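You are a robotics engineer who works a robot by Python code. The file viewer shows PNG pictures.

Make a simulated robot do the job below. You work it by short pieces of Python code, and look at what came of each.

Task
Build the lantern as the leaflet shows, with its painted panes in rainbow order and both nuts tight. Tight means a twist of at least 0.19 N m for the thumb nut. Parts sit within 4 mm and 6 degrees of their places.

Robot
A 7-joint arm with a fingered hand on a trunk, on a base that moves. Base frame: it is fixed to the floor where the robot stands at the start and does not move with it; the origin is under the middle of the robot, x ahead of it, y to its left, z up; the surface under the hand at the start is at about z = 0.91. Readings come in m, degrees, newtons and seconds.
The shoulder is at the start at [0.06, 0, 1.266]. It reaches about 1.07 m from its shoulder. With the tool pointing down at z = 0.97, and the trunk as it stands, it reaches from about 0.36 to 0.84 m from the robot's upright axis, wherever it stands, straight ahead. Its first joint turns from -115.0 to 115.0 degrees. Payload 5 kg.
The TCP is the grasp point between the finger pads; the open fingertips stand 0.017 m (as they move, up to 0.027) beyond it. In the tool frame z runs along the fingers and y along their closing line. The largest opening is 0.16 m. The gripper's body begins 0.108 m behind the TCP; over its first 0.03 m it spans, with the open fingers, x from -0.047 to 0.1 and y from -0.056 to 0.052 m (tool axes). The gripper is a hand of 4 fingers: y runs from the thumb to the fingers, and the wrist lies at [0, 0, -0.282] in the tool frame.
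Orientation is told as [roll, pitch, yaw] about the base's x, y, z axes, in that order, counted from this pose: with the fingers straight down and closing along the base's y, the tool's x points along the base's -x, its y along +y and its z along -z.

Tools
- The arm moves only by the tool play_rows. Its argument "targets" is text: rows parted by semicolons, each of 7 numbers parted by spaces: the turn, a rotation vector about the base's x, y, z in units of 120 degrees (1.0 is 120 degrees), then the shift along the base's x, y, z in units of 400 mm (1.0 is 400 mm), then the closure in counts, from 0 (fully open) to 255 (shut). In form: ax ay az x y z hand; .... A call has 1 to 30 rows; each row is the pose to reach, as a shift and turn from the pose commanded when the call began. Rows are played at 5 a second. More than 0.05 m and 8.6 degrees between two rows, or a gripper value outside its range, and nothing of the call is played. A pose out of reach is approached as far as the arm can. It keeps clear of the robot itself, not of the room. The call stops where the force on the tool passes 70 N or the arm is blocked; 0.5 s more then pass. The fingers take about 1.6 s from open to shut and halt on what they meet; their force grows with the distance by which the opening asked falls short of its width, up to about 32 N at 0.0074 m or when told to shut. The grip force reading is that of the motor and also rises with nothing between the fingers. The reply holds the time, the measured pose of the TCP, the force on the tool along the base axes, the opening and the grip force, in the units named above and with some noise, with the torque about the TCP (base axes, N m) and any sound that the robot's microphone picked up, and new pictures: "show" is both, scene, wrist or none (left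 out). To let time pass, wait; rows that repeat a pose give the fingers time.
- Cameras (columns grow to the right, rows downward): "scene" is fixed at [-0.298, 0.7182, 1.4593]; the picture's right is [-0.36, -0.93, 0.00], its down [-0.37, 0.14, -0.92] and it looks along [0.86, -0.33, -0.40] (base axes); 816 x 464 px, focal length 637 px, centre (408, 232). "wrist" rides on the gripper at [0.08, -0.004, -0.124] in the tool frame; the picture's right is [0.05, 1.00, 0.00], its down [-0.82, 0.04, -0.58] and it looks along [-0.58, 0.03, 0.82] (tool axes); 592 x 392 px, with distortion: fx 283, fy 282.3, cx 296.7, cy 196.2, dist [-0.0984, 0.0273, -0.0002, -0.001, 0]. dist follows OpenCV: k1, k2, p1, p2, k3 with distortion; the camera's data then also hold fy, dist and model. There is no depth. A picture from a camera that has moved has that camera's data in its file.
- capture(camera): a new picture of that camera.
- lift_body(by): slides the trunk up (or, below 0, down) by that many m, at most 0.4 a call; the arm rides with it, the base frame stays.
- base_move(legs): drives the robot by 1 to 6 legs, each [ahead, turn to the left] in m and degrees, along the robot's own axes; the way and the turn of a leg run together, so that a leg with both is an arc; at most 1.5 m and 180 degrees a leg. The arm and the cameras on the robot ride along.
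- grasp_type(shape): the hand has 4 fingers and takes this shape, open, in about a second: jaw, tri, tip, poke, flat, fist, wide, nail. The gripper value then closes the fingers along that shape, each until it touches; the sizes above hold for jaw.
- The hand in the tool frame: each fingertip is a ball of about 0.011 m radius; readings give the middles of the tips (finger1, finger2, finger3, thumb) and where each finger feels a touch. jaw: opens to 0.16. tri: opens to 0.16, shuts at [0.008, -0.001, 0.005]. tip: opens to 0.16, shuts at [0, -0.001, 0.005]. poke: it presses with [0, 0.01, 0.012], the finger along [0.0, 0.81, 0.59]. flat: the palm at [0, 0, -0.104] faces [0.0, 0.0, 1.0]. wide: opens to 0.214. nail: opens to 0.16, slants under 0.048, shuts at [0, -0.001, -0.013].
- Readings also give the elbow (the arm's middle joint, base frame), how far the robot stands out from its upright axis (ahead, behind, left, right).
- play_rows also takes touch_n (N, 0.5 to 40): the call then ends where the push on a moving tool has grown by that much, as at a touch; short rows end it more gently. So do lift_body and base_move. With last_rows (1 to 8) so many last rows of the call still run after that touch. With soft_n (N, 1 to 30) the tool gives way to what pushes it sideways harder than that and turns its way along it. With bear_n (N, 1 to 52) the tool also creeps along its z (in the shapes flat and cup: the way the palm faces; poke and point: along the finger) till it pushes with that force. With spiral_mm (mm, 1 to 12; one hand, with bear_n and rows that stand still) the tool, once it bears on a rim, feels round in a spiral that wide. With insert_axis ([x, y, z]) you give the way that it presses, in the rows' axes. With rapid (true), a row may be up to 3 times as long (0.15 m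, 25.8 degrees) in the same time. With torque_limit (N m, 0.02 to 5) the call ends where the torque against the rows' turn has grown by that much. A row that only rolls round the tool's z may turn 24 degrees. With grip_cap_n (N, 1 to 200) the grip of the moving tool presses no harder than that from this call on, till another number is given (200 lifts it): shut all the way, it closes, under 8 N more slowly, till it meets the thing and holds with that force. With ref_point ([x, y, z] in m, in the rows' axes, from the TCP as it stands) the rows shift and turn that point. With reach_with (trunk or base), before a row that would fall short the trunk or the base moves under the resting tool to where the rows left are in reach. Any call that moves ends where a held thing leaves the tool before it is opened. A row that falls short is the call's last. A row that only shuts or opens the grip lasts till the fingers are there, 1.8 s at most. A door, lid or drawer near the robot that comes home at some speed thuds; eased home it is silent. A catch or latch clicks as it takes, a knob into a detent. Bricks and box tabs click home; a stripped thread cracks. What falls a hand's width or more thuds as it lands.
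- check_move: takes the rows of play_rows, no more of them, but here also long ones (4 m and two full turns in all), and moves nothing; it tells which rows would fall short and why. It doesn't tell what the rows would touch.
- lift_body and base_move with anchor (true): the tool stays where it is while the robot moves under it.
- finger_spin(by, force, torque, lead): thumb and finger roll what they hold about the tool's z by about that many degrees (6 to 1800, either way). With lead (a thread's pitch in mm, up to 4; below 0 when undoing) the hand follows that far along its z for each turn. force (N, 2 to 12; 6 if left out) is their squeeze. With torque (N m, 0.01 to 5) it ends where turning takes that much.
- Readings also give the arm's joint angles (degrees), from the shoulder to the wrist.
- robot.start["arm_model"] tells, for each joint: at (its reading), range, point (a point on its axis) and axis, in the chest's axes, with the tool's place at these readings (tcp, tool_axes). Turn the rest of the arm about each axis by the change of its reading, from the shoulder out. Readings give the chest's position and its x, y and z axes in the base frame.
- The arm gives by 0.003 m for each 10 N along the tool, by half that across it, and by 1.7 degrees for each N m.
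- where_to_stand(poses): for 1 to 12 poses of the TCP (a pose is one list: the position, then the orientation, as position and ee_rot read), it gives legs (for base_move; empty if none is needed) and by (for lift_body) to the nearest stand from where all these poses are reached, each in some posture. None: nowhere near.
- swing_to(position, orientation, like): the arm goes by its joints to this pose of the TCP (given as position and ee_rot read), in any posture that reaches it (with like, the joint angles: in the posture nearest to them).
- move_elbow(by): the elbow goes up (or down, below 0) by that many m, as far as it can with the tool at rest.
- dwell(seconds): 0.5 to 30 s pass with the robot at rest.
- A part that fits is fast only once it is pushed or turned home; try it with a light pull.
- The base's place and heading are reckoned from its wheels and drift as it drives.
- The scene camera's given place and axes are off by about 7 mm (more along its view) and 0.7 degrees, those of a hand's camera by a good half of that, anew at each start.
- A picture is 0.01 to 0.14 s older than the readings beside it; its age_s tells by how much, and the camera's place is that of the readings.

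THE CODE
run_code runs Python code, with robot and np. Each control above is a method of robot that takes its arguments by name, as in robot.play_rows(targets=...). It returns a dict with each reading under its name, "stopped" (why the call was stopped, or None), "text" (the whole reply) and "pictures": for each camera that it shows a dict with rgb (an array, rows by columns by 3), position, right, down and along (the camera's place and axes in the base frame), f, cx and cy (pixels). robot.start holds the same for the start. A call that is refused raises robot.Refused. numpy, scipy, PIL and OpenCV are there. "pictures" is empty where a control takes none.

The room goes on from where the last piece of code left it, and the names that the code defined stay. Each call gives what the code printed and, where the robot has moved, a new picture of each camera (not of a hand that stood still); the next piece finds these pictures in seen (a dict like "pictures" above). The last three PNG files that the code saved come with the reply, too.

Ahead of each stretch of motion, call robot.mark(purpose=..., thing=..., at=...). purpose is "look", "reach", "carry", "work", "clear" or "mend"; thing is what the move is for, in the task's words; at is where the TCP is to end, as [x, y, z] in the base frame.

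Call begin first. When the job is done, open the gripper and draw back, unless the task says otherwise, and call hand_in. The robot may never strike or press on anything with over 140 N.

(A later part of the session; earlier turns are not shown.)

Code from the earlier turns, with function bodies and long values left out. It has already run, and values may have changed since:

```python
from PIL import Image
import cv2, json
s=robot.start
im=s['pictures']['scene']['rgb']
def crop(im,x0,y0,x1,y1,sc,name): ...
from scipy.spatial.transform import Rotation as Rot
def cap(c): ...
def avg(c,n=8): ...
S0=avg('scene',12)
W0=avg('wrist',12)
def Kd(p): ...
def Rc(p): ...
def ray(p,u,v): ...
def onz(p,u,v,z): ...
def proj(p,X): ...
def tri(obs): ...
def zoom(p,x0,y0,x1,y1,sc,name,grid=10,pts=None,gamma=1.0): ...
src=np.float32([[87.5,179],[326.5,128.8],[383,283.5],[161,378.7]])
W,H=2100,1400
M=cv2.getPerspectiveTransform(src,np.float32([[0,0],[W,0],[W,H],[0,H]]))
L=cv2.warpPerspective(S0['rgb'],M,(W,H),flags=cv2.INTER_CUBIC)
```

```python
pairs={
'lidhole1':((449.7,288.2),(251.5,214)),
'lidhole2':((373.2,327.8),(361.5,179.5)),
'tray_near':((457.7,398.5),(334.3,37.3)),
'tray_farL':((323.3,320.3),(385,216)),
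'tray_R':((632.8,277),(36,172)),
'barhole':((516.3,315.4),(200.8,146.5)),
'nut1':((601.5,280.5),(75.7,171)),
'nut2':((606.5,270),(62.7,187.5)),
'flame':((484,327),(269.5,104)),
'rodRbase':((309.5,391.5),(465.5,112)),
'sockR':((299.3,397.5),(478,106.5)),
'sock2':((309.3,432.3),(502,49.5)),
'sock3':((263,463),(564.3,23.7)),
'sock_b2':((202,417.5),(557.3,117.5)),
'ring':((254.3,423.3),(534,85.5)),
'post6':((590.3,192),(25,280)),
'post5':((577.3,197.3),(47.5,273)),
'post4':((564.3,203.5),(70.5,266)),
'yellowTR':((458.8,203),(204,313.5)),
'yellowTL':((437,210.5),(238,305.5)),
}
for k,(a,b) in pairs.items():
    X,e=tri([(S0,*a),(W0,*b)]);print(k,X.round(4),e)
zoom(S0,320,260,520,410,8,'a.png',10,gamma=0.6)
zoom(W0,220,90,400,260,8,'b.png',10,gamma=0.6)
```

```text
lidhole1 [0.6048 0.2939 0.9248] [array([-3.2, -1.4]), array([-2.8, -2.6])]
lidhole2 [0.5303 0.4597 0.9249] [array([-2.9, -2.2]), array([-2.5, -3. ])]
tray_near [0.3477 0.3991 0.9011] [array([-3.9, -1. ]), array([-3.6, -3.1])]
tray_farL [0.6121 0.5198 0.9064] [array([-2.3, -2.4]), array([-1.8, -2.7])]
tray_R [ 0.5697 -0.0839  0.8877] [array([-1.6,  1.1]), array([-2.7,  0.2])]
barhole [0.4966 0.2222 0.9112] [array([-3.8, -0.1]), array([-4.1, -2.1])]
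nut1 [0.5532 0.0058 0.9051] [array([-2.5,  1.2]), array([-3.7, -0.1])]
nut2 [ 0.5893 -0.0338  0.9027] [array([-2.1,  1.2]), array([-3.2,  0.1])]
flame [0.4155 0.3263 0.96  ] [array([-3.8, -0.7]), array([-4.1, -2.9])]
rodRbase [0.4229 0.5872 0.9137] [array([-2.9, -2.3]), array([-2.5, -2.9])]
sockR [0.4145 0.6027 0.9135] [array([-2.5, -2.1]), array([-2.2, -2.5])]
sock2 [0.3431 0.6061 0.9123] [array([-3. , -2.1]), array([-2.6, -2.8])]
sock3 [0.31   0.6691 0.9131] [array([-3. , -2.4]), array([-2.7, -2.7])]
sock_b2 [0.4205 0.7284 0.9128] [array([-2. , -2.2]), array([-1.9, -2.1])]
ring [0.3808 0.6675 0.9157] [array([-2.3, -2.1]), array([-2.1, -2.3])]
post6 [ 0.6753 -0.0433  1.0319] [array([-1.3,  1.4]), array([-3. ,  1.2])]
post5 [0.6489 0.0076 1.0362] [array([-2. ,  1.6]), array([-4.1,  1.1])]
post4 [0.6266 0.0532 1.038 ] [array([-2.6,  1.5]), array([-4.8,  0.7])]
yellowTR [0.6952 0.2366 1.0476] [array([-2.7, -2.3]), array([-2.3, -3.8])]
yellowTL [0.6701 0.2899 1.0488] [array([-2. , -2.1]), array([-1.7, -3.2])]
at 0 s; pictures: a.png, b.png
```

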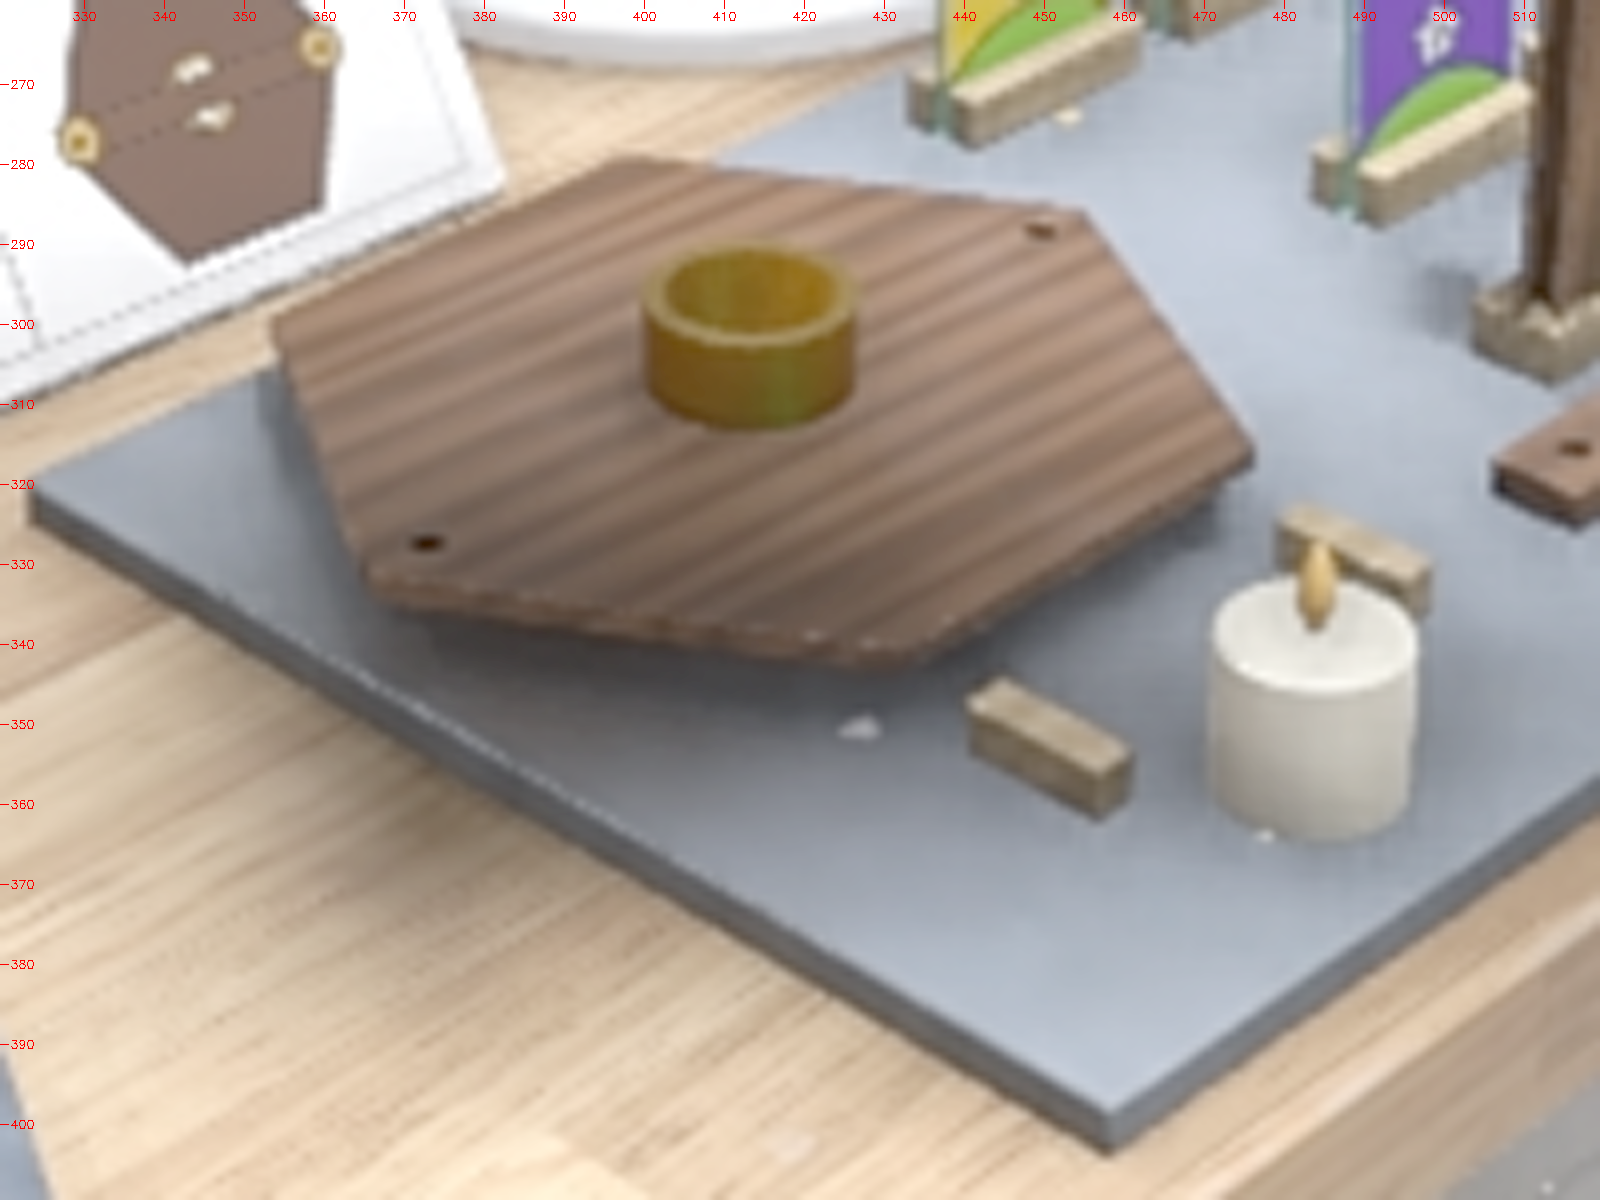

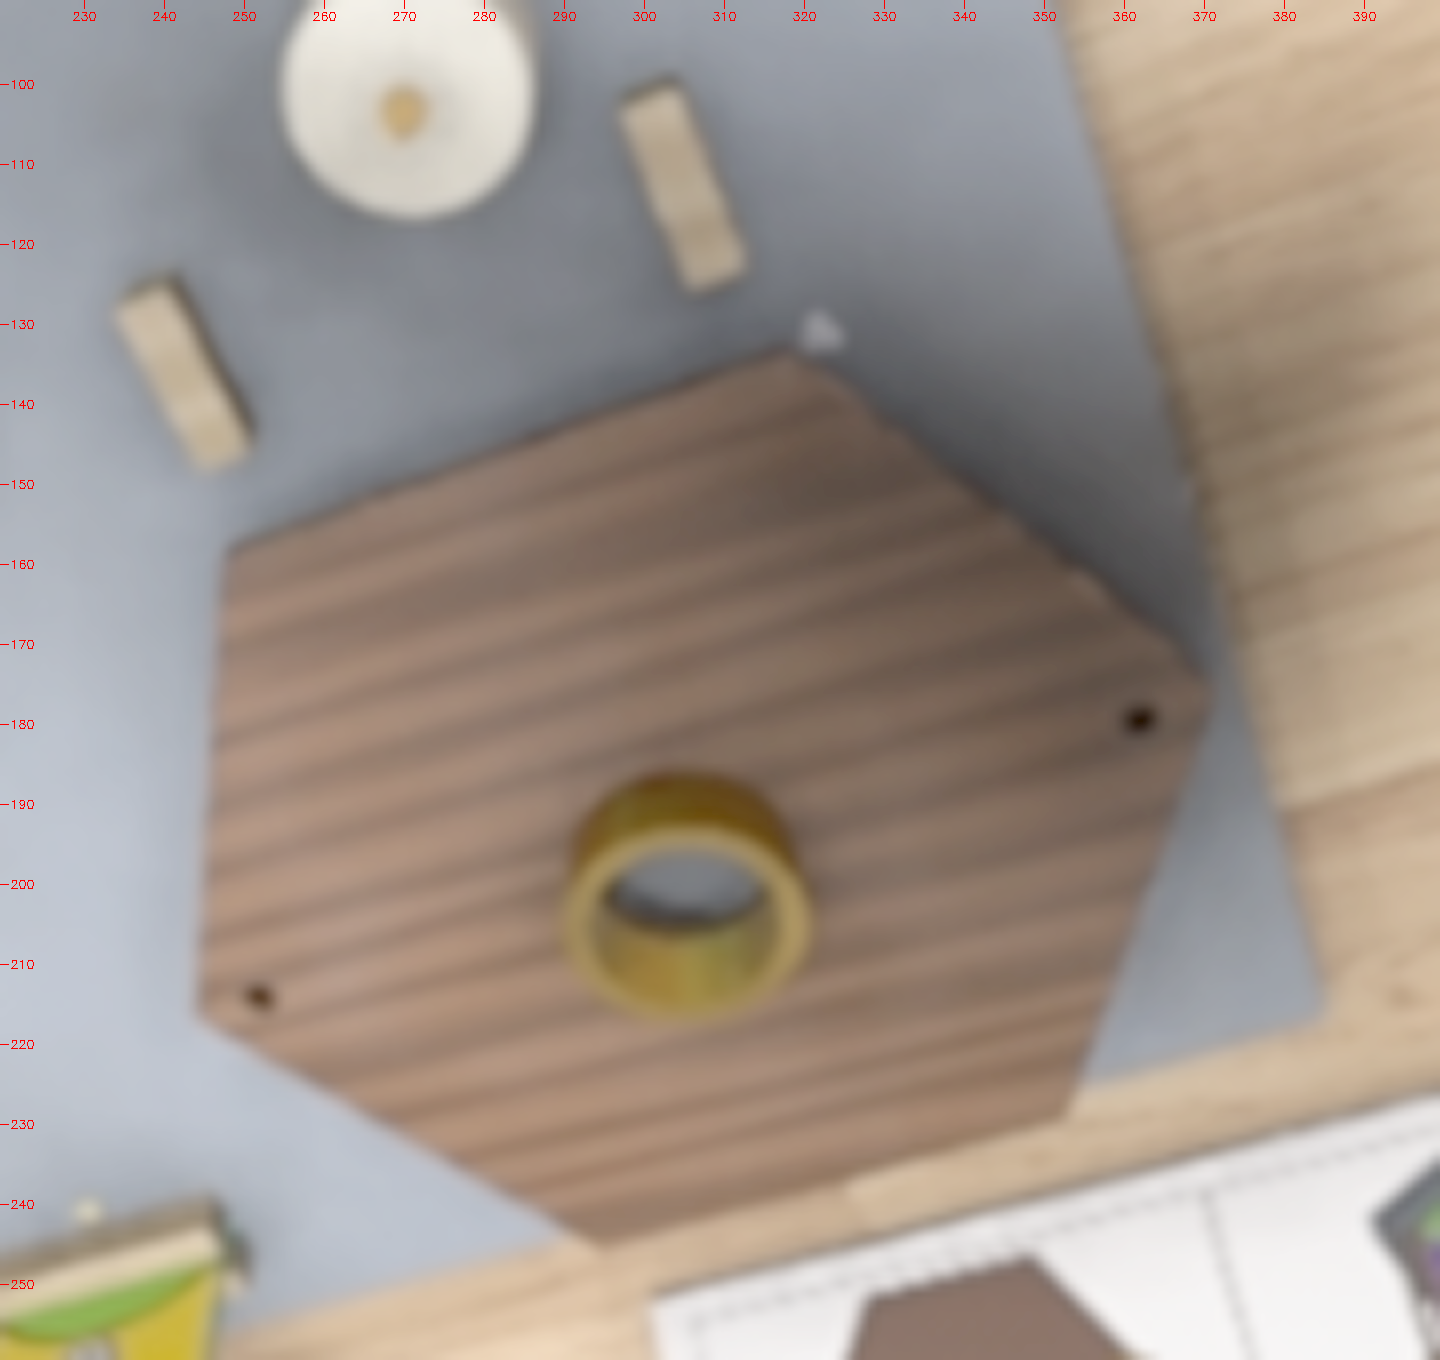

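```python
def zat(p,u,v,xy):
    r=ray(p,u,v);o=np.array(p['position']);t=(np.array(xy)-o[:2])@r[:2]/(r[:2]@r[:2]);return o+t*r
print('rod top',zat(S0,299.7,250,(0.423,0.587)))
for uv in [(380,0),(200,75),(27,165)]: print('edge W',onz(W0,*uv,0.895))
for uv in [(644,283),(400,455)]: print('edge S',onz(S0,*uv,0.895))
for uv in [(87.5,179),(326.5,128.8),(383,283.5),(161,378.7)]: print('leaflet',onz(S0,*uv,0.895))
poses=[[0.45,0.70,1.20,0,0,25],[0.34,0.75,1.15,0,0,25],[0.42,0.73,1.2,0,0,-60],[0.675,-0.043,1.03,0,0,25],[0.78,0.05,1.03,0,0,25],[0.415,0.326,0.93,0,0,25],[0.38,0.667,0.95,0,0,25]]
r=robot.where_to_stand(poses=poses);print(r['text'])
import inspect
print([a for a in dir(robot) if not a.startswith('_')])
```

```text
rod top [0.42219106 0.5827004  1.12420782]
edge W [0.30783064 0.45317111 0.895     ]
edge W [0.40364972 0.23443436 0.895     ]
edge W [ 0.55132456 -0.07992898  0.895     ]
edge S [ 0.5336047  -0.08297192  0.895     ]
edge S [0.27719665 0.50493529 0.895     ]
leaflet [1.58850468 0.93640565 0.895     ]
leaflet [1.89615425 0.17727757 0.895     ]
leaflet [0.71018825 0.37633875 0.895     ]
leaflet [0.54867532 0.77501832 0.895     ]
legs: [[0.0, 71.6], [0.2372, 0.0], [0.0, -71.6]]
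by: 0.0
['Refused', 'start']
at 0 s; pictures: scene, wrist
```

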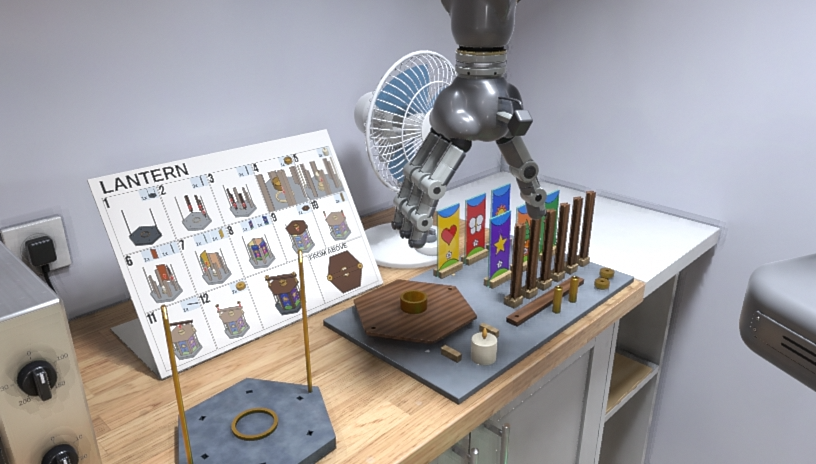

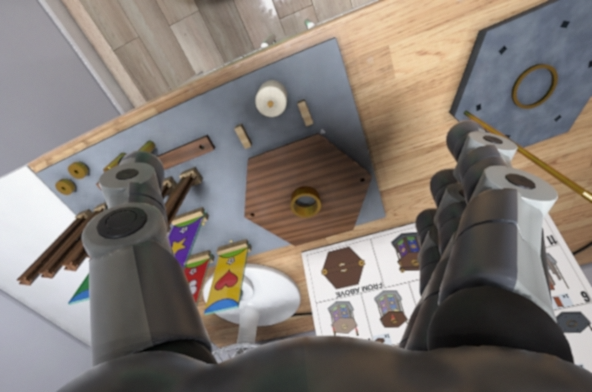

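```python
robot.mark(purpose='reach',thing='stand within reach of the lantern base and the parts',at=[0.19,0.62,1.155])
r=robot.base_move(legs=[[0,70],[0.12,-35]])
print(r['text'])
S1=avg('scene',8);W1=avg('wrist',8)
zoom(S1,400,150,660,340,6,'a.png',10)
zoom(W1,150,60,450,330,5,'b.png',10)
```

```text
time: 5.2
position: [0.1753, 0.6232, 1.1539]
ee_rot: [0.0, -0.1, 36.3]
force: [0.8, -0.3, -0.1]
torque: [-0.01, -0.03, 0.03]
grip_width: 0.1598
finger_force: 0.1
shape: jaw
fingertips: [[0.0297, 0.0901, 0.0063], [0.0012, 0.0894, 0.0059], [-0.0301, 0.0897, 0.0068], [-0.0004, -0.0918, 0.0045]]
joint angles: [-32.2, 17.3, 17.1, 107.6, -23.9, 65.7, -56.0]
elbow: [0.1638, 0.2741, 1.6243]
trunk travel left (down, up): [-0.875, 0.115]
robot x, y, heading: [0.0676, 0.0922, 36.5]
stands out: [0.464, 0.302, 0.465, 0.345]
chest position: [0.0682, 0.0951, 1.2664]
chest axes: [[0.805, 0.5933, 0.0003], [-0.5933, 0.805, -0.0003], [-0.0004, 0.0001, 1.0]]
at 5 s; pictures: scene, wrist, a.png, b.png
```

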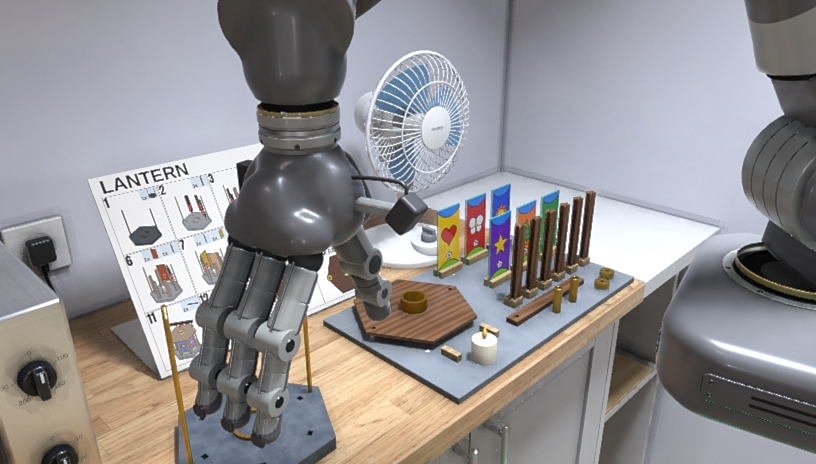

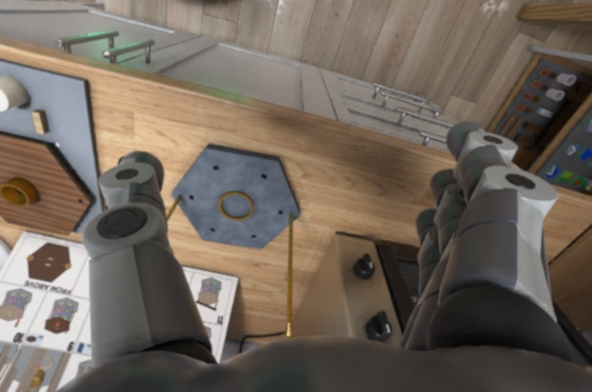

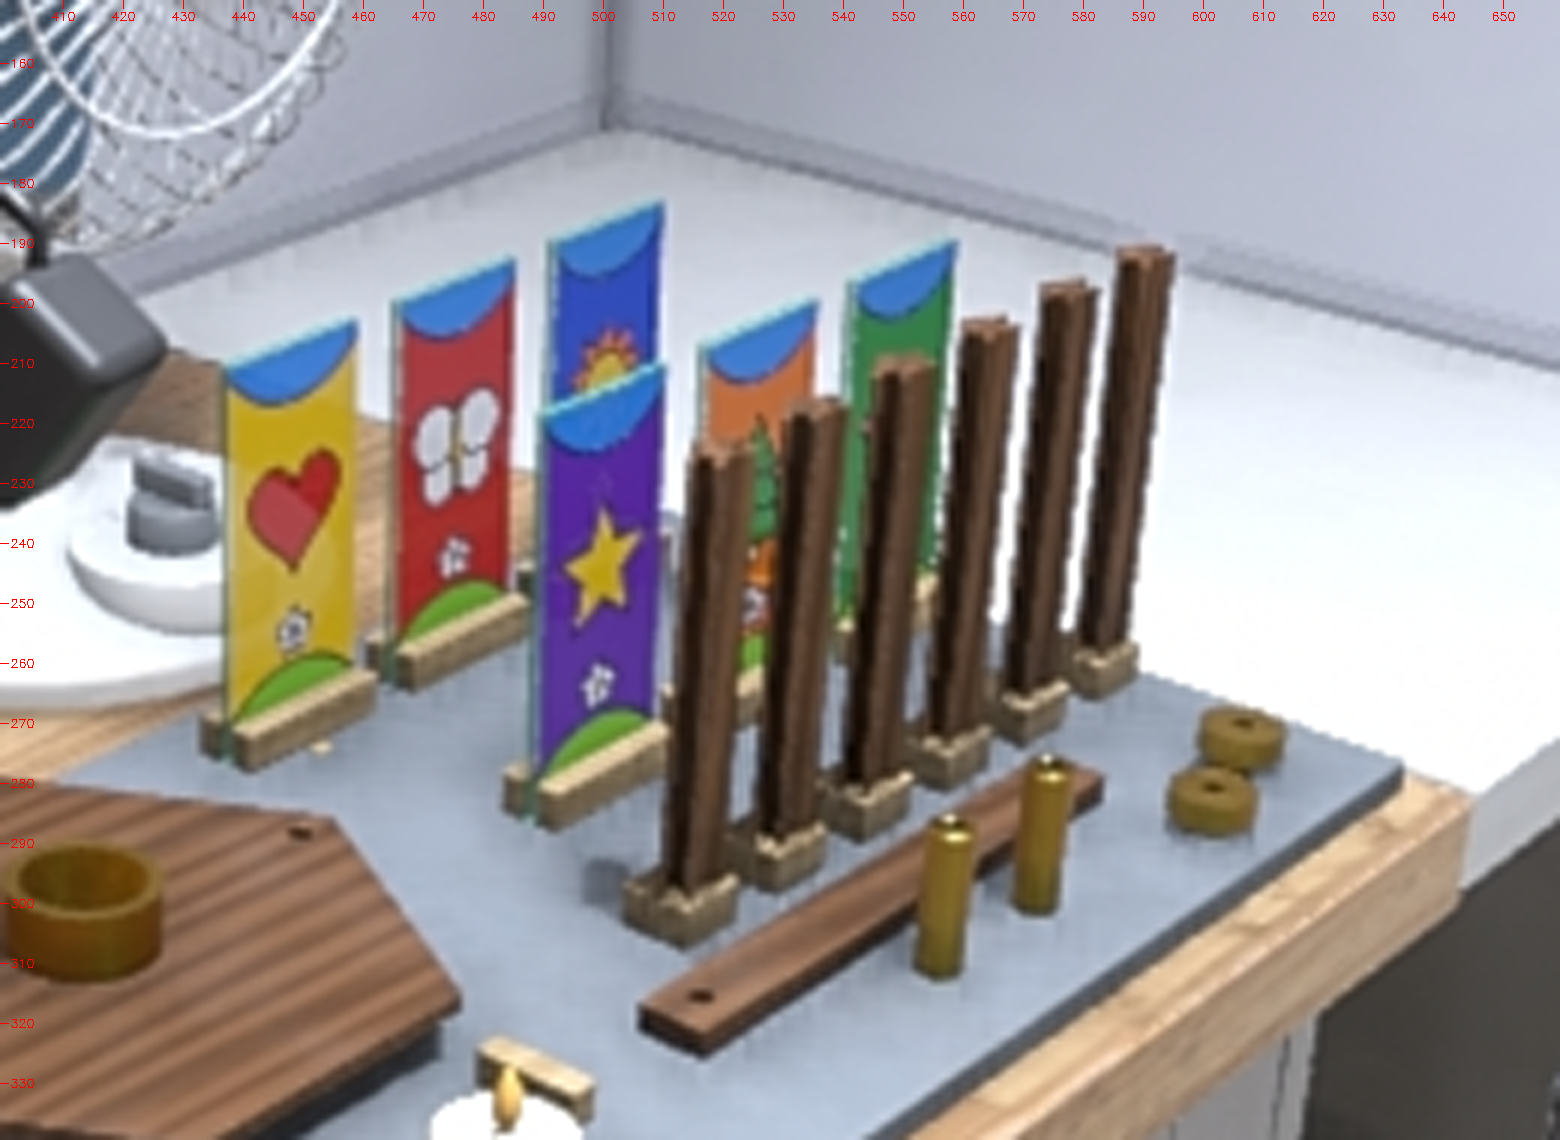

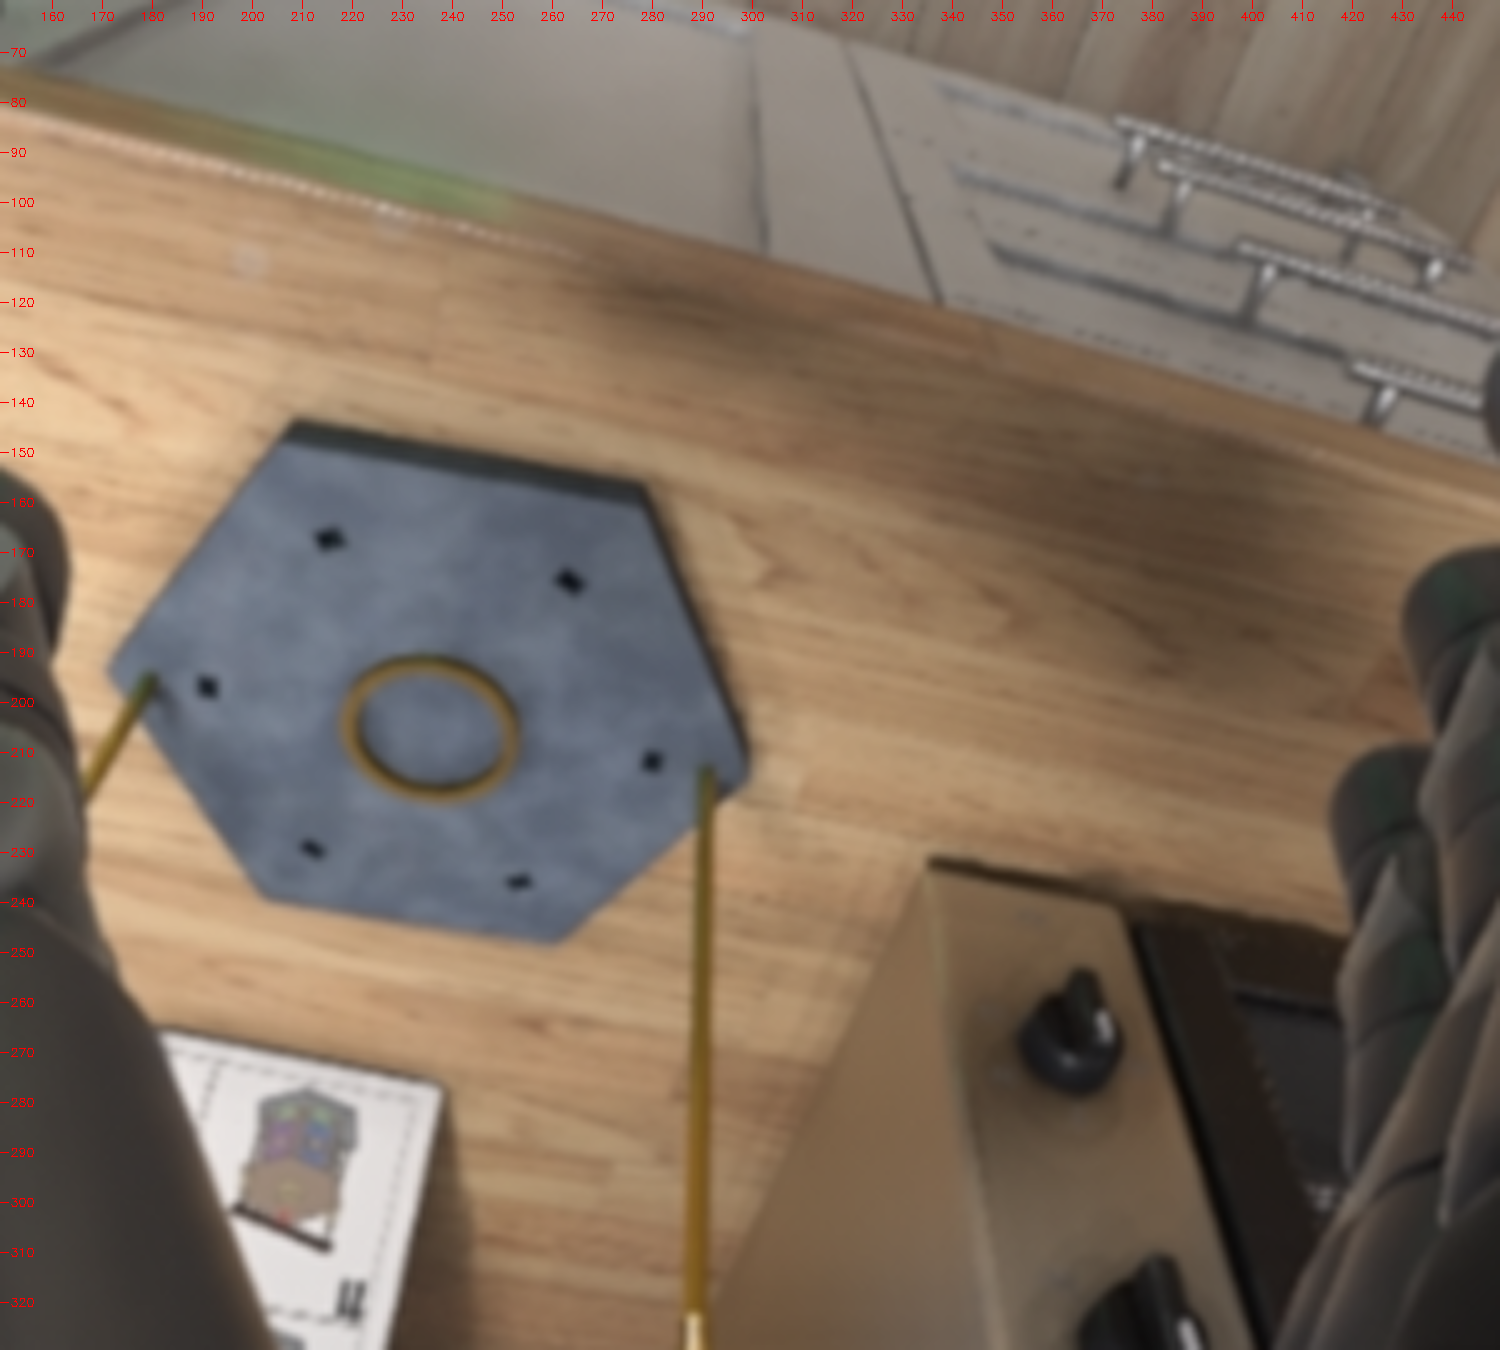

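```python
zoom(W1,440,0,592,260,6,'a.png',10,gamma=0.7)
zoom(W1,0,30,200,392,4,'b.png',10)
zoom(S1,340,230,520,380,8,'c.png',10,gamma=0.6)
```

```text
at 5 s; pictures: a.png, b.png, c.png
```

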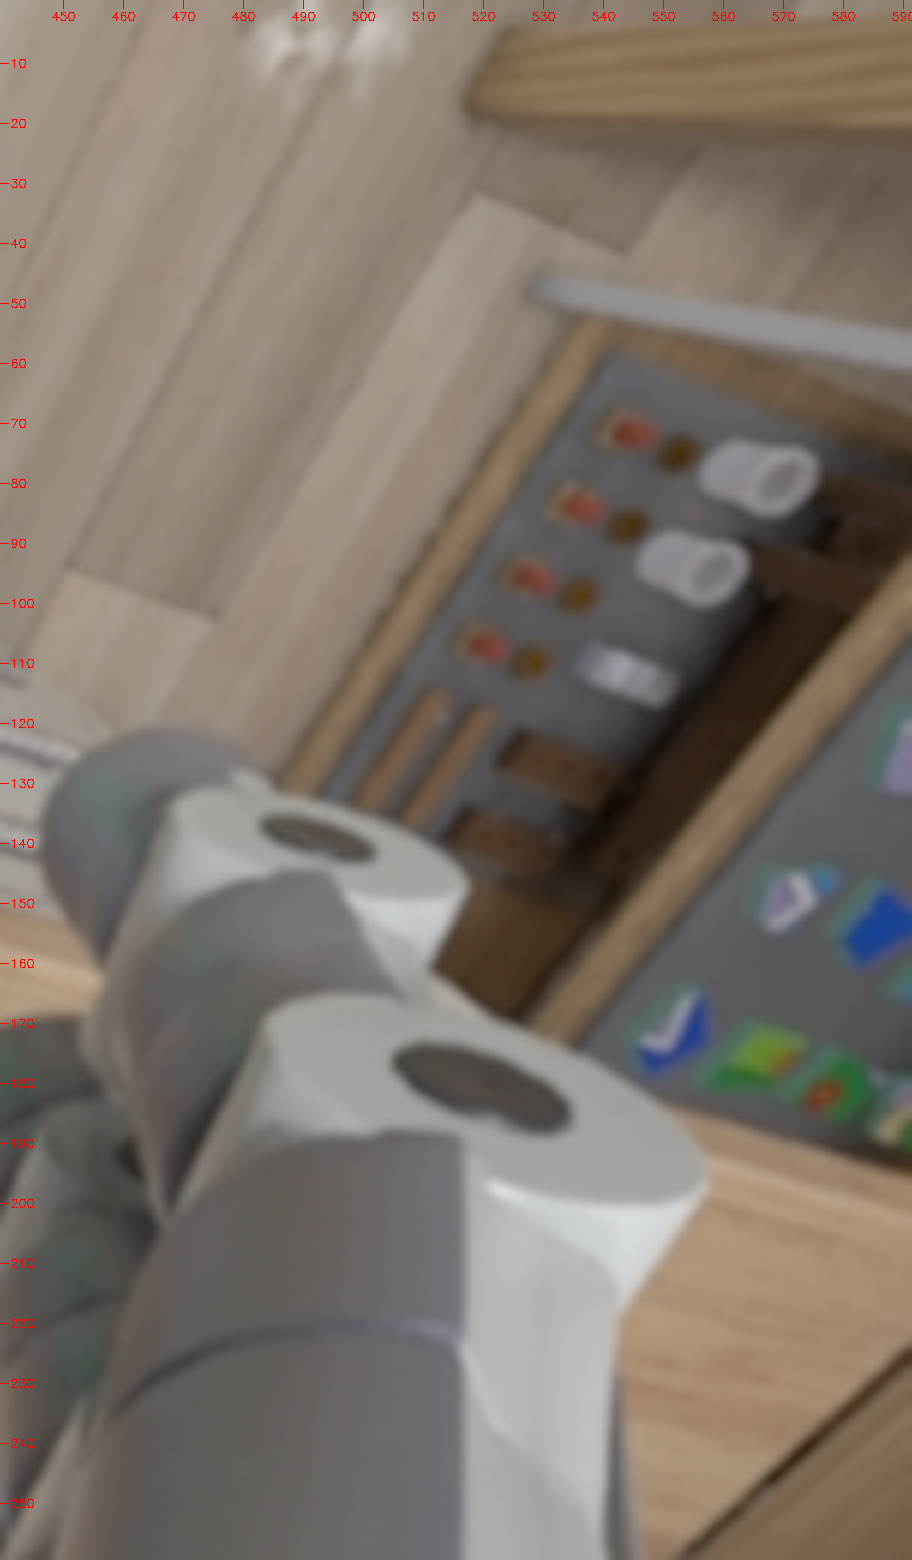

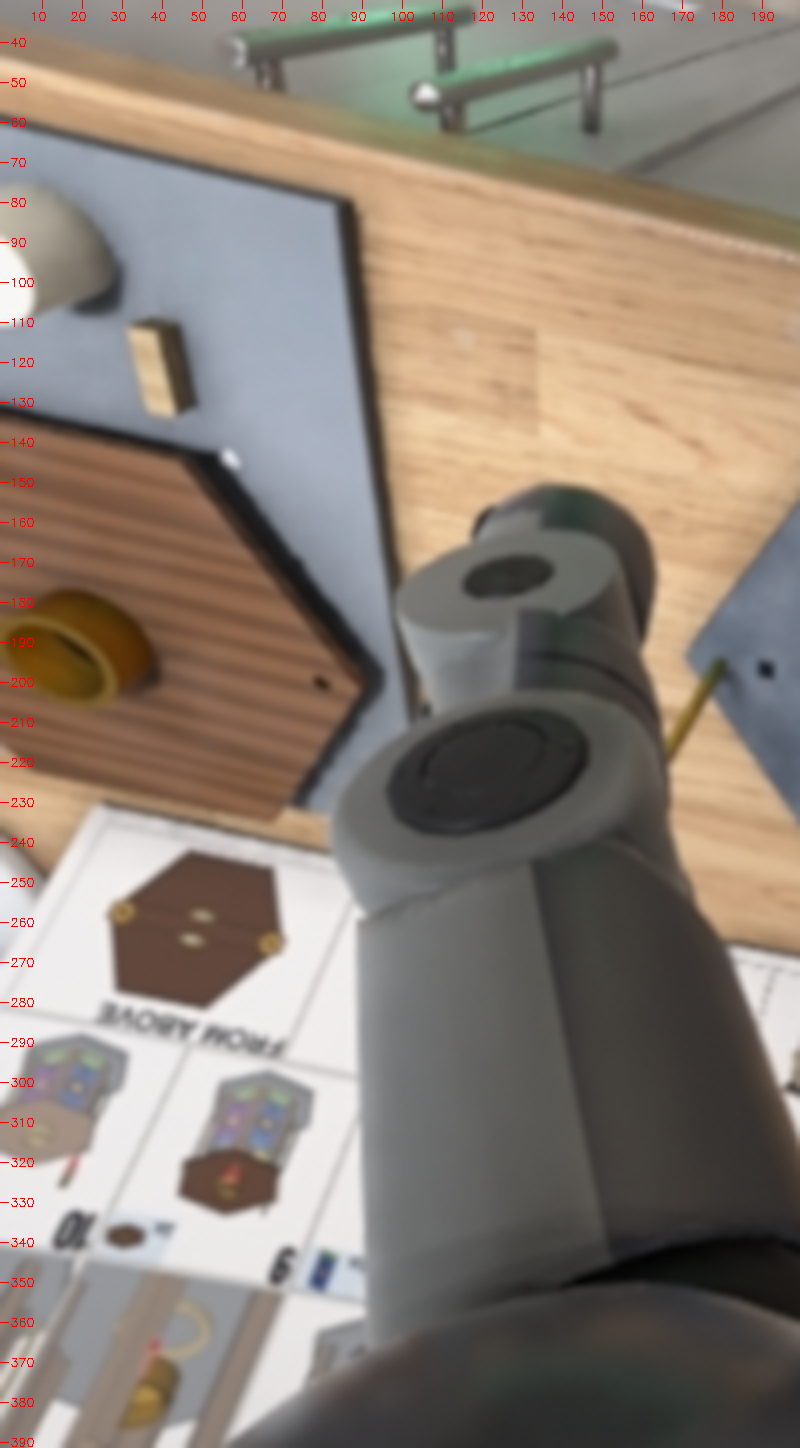

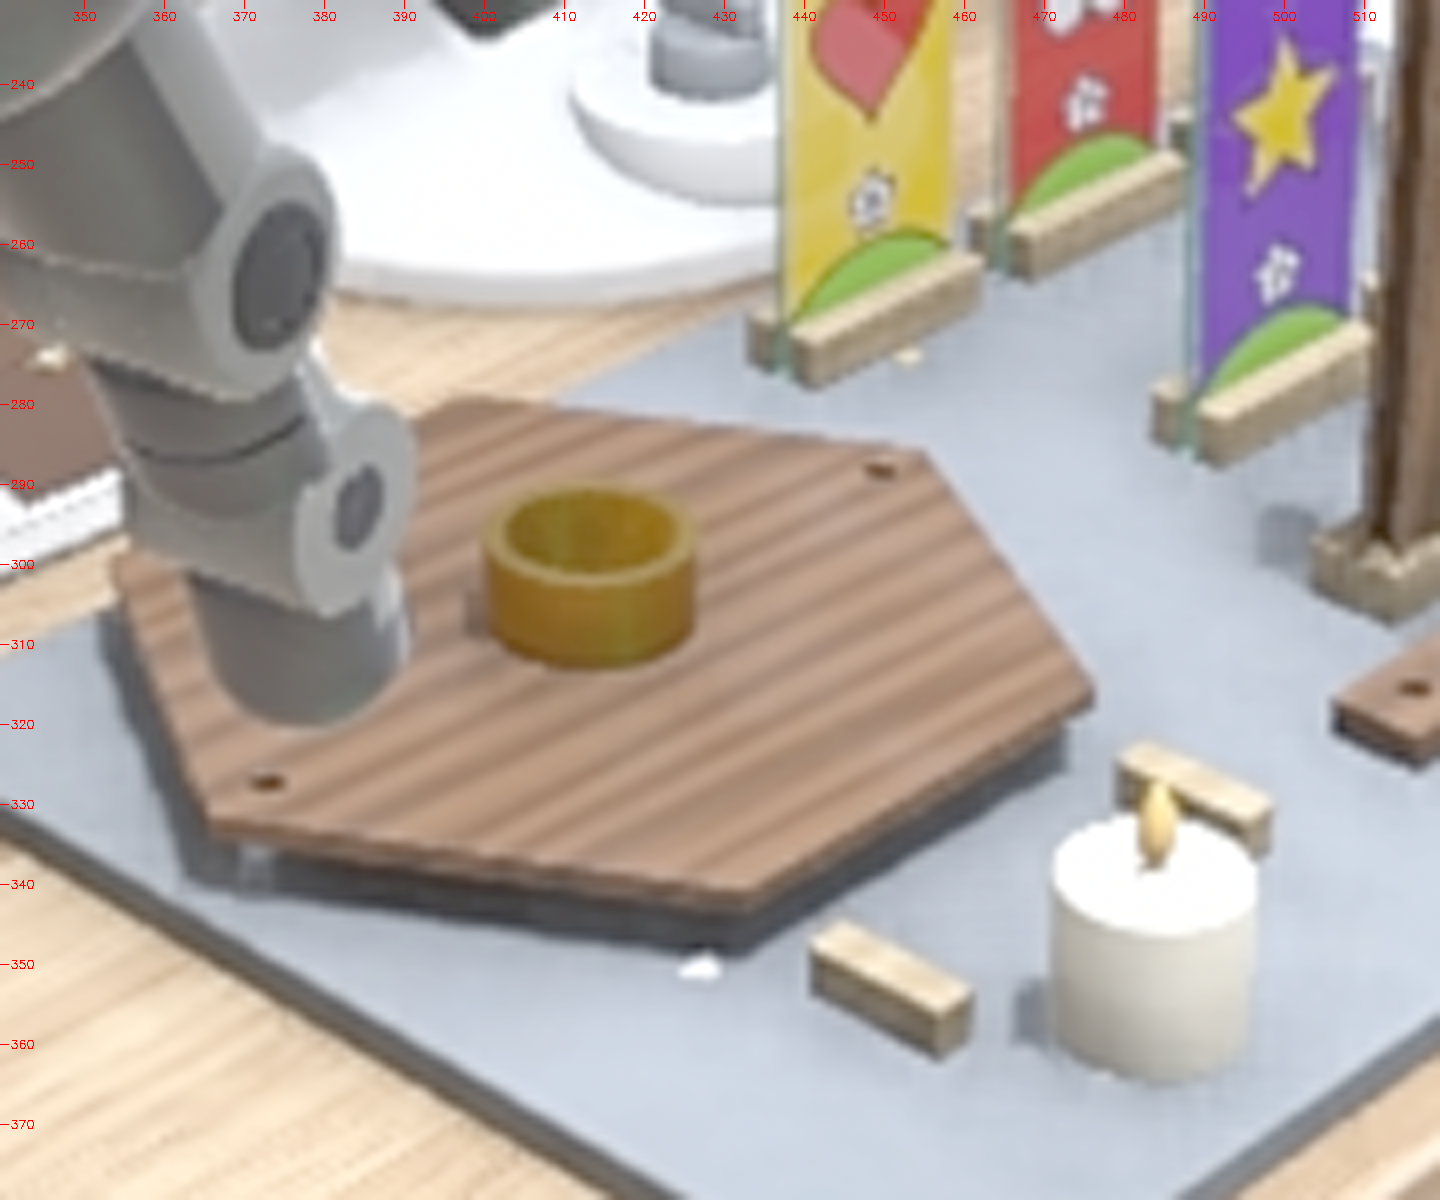

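```python
R0=np.diag([-1.,1,-1])
def Rof(e): return Rot.from_euler('xyz',e,degrees=True).as_matrix()@R0
def eul(R): return Rot.from_matrix(R@R0).as_euler('xyz',degrees=True)
def Ry_(yaw): return Rof([0,0,yaw])
def shot(n=6,scene=True):
    """still pictures, with the tool pose averaged"""
    rs=[robot.capture(camera='wrist') for i in range(n)]
    ps=[r['pictures']['wrist'] for r in rs]
    p=dict(ps[-1]); p['rgb']=np.mean([q['rgb'].astype(float) for q in ps],0).round().astype(np.uint8)
    for k in('position','right','down','along'): p[k]=np.mean([q[k] for q in ps],0)
    p['raw']=rs[-1]
    return p,rs
p,rs=shot(6)
print(rs[-1]['text'])
print([q['pictures']['wrist']['position'] for q in rs])
print([q['pictures']['wrist']['right'] for q in rs])
robot.mark(purpose='reach',thing='first post',at=[0.565,0.195,1.13])
r=robot.grasp_type(shape='tip');print(r['text'])
S2=avg('scene',6)
zoom(S2,150,90,450,464,4,'a.png',20,gamma=0.7)
```

```text
taken
[array([0.1128, 0.5731, 1.2795]), array([0.1128, 0.5731, 1.2795]), array([0.1128, 0.5731, 1.2795]), array([0.1128, 0.5731, 1.2795]), array([0.1128, 0.5731, 1.2795]), array([0.1128, 0.5731, 1.2795])]
[array([-0.634 ,  0.7734, -0.0024]), array([-0.634 ,  0.7734, -0.0024]), array([-0.634 ,  0.7734, -0.0024]), array([-0.634 ,  0.7734, -0.0024]), array([-0.634 ,  0.7734, -0.0024]), array([-0.634 ,  0.7734, -0.0024])]
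time: 6.2
position: [0.1758, 0.6232, 1.1539]
ee_rot: [0.0, -0.1, 36.3]
force: [0.1, 0.4, -0.2]
torque: [0.02, -0.01, -0.03]
grip_width: 0.1598
finger_force: 0.1
shape: tip
fingertips: [[0.0298, 0.1199, -0.0108], [0.0012, 0.0894, 0.0059], [-0.0303, 0.12, -0.0104], [-0.0002, -0.0927, 0.0029]]
joint angles: [-32.2, 17.3, 17.1, 107.6, -23.9, 65.6, -56.0]
elbow: [0.1582, 0.2757, 1.6246]
trunk travel left (down, up): [-0.875, 0.115]
robot x, y, heading: [0.0674, 0.0921, 36.5]
stands out: [0.464, 0.302, 0.497, 0.345]
chest position: [0.0685, 0.0951, 1.2664]
chest axes: [[0.805, 0.5933, -0.0001], [-0.5933, 0.805, -0.0002], [-0.0001, 0.0002, 1.0]]
at 6 s; pictures: scene, wrist, a.png
```

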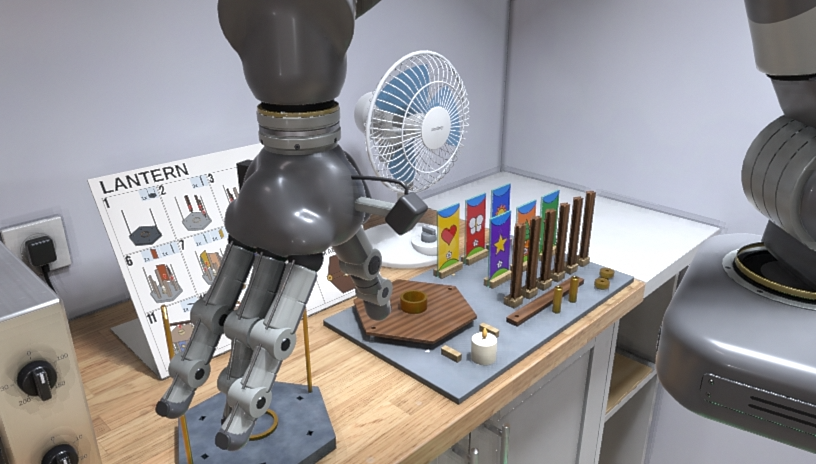

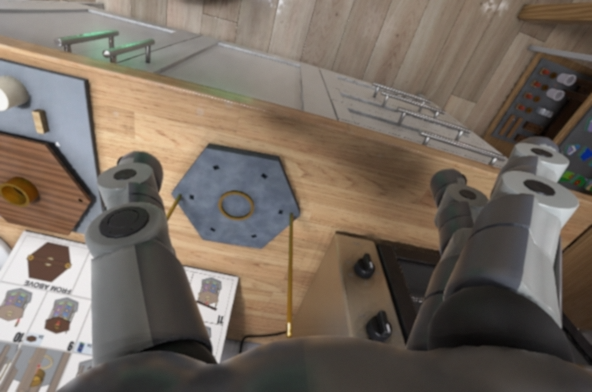

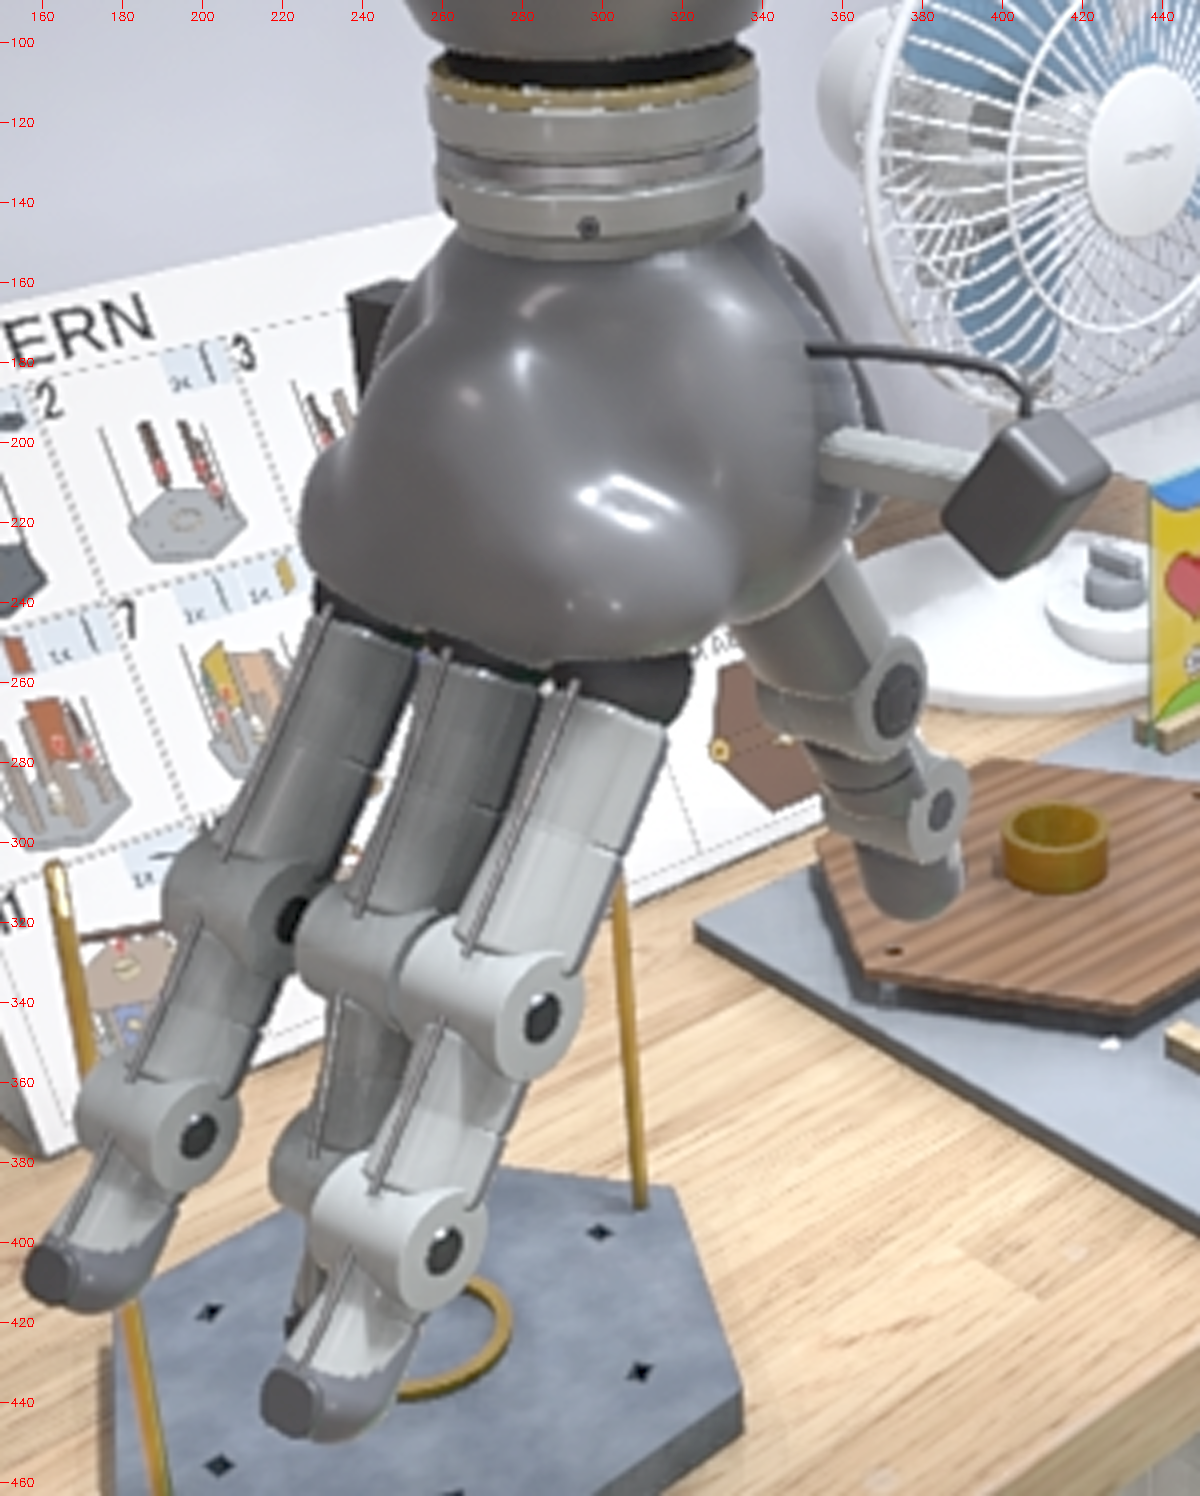

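```python
class St: pass
G=St(); G.cmd=np.array([0.1755,0.6232,1.1539,0.0,-0.1,36.3]); G.grip=0; G.last=r; G.log=[]
def cnt(w): return float(np.clip(255*(1-w/0.16),0,255))
def meas(r=None):
    r=r or G.last; m=np.array(list(r['position'])+list(r['ee_rot']),float)
    m[5]+=360*np.round((G.cmd[5]-m[5])/360); return m
def rows_text(P,grips,base=None):
    base=G.cmd if base is None else base
    Rb=Rof(base[3:]); out=[]; prev=np.zeros(3)
    for q,g in zip(P,grips):
        rv=Rot.from_matrix(Rof(q[3:6])@Rb.T).as_rotvec(); n=np.linalg.norm(rv)
        if n>1e-6:
            alt=rv*(1-2*np.pi/n)
            if np.linalg.norm(alt-prev)<np.linalg.norm(rv-prev): rv=alt
        prev=rv
        out.append(' '.join('%.6f'%x for x in list(np.degrees(rv)/120)+list((q[:3]-base[:3])/0.4))+' %d'%round(g))
    return '; '.join(out)
def plan(wps,v=0.2,w=40,blend=0.04,acc=0.35,start=None,g0=None,vend=None):
    """wps: list of [x,y,z,roll,pitch,yaw,(grip)]; rounded corners, eased ends"""
    q=[np.r_[G.cmd if start is None else start, G.grip if g0 is None else g0]]
    for a in wps:
        a=np.array(a,float); q.append(a if len(a)==7 else np.r_[a,q[-1][6]])
    D=[q[0]]
    def ln(a,b): return max(np.linalg.norm((b-a)[:3]),np.linalg.norm((b-a)[3:6])*v/w,1e-6)
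    for i in range(1,len(q)):
        if i<len(q)-1:
            b=blend[i-1] if hasattr(blend,'__len__') else blend
            f0=min(b/ln(q[i-1],q[i]),0.5 if i>1 else 0.9);f1=min(b/ln(q[i],q[i+1]),0.5 if i<len(q)-2 else 0.9)
            A=q[i]+(q[i-1]-q[i])*f0;B=q[i]+(q[i+1]-q[i])*f1
            s0=D[-1]
            D+=[s0+(A-s0)*t for t in np.linspace(0,1,21)[1:]]
            D+=[(1-t)**2*A+2*t*(1-t)*q[i]+t*t*B for t in np.linspace(0,1,21)[1:]]
        else:
            s0=D[-1];D+=[s0+(q[i]-s0)*t for t in np.linspace(0,1,41)[1:]]
    D=np.array(D);s=np.r_[0,np.cumsum([ln(a,b) for a,b in zip(D[:-1],D[1:])])];Lh=s[-1]
    vp=min(v,np.sqrt(Lh*acc));T=Lh/vp+vp/acc;n=max(1,int(np.ceil(T/0.2)));ta=vp/acc
    ts=np.linspace(0,T,n+1)[1:]
    ss=np.where(ts<ta,.5*acc*ts**2,np.where(ts>T-ta,Lh-.5*acc*(T-ts)**2,.5*acc*ta**2+vp*(ts-ta)))
    return np.array([np.interp(ss,s,D[:,k]) for k in range(7)]).T
def brief(r):
    ks=['time','position','ee_rot','force','torque','grip_width','finger_force']
    print(' | '.join('%s %s'%(k,r.get(k)) for k in ks),'| stop',r['stopped'])
    known={'time','position','ee_rot','force','torque','grip_width','finger_force','shape','elbow','trunk travel left (down, up)','robot x, y, heading','stands out','chest position','chest axes'}
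    for l in r['text'].split('\n'):
        if l.split(':')[0] not in known: print('   ',l)
def play(P,quiet=False,**kw):
    P=np.atleast_2d(np.array(P,float))
    if P.shape[1]==6: P=np.c_[P,np.full(len(P),G.grip)]
    for i in range(0,len(P),30):
        Q=P[i:i+30]
        r=robot.play_rows(targets=rows_text(Q[:,:6],Q[:,6]),show='none',**kw)
        G.last=r;G.cmd=Q[-1,:6].copy();G.grip=Q[-1,6];G.log.append((Q,kw,r))
        if r['stopped']:
            G.cmd=meas(r);break
    if not quiet: brief(r); print('    meas-cmd',((meas()-G.cmd)*[1000,1000,1000,1,1,1]).round(2))
    return r
def go(wps,quiet=False,**kw):
    pk={k:kw.pop(k) for k in('v','w','blend','acc') if k in kw}
    return play(plan(wps,**pk),quiet=quiet,**kw)
def check(wps,base=None):
    P=np.array([w[:6] for w in wps],float)
    print(robot.check_move(targets=rows_text(P,[G.grip]*len(P),base))['text'])
VIEWS={}
def look(name,n=6,scene=True):
    p=avg('wrist',n);p['tcp']=meas();p['cmd']=G.cmd.copy();p['tips']=np.array(G.last['fingertips']);VIEWS[name]=p
    if scene: p['S']=avg('scene',n)
    return p
W1['tcp']=np.array([0.1753,0.6232,1.1539,0,-0.1,36.3]);VIEWS['W1']=W1;W1['S']=S1
W0['tcp']=np.array([0.3995,0.3615,1.1555,0.1,-0.1,-0.1]);W0['S']=S0
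p1=onz(S1,520,225,1.038);print(p1)
tgt=[0.565,0.185,1.135,0,0,24.7,cnt(0.07)]
check([tgt])
r=go([tgt])
W2=look('W2')
zoom(W2,100,60,500,392,4,'a.png',20)
```

```text
[0.57095046 0.1742008  1.038     ]
every row is in reach
fingertips at the last pose, as now bent (base frame): [[0.488, 0.281, 1.147], [0.528, 0.266, 1.13], [0.542, 0.306, 1.147], [0.604, 0.1, 1.132]]
time 10.2 | position [0.5666, 0.1845, 1.1371] | ee_rot [0.0, 0.1, 24.8] | force [-0.8, 0.1, -0.4] | torque [0.0, 0.01, -0.01] | grip_width 0.0708 | finger_force 0.0 | stop None
    fingertips: [[0.0294, 0.1187, -0.0095], [-0.0002, 0.0457, 0.0058], [-0.0307, 0.125, -0.0153], [-0.0005, -0.0481, 0.0039]]
    joint angles: [16.3, 13.0, -14.4, 116.3, -12.0, 60.0, -127.5]
    joints allow a turn about the tool's z of: [360.0, -50.0]
    meas-cmd [ 1.6 -0.5  2.1  0.   0.1  0.1]
at 10 s; pictures: scene, wrist, a.png
```

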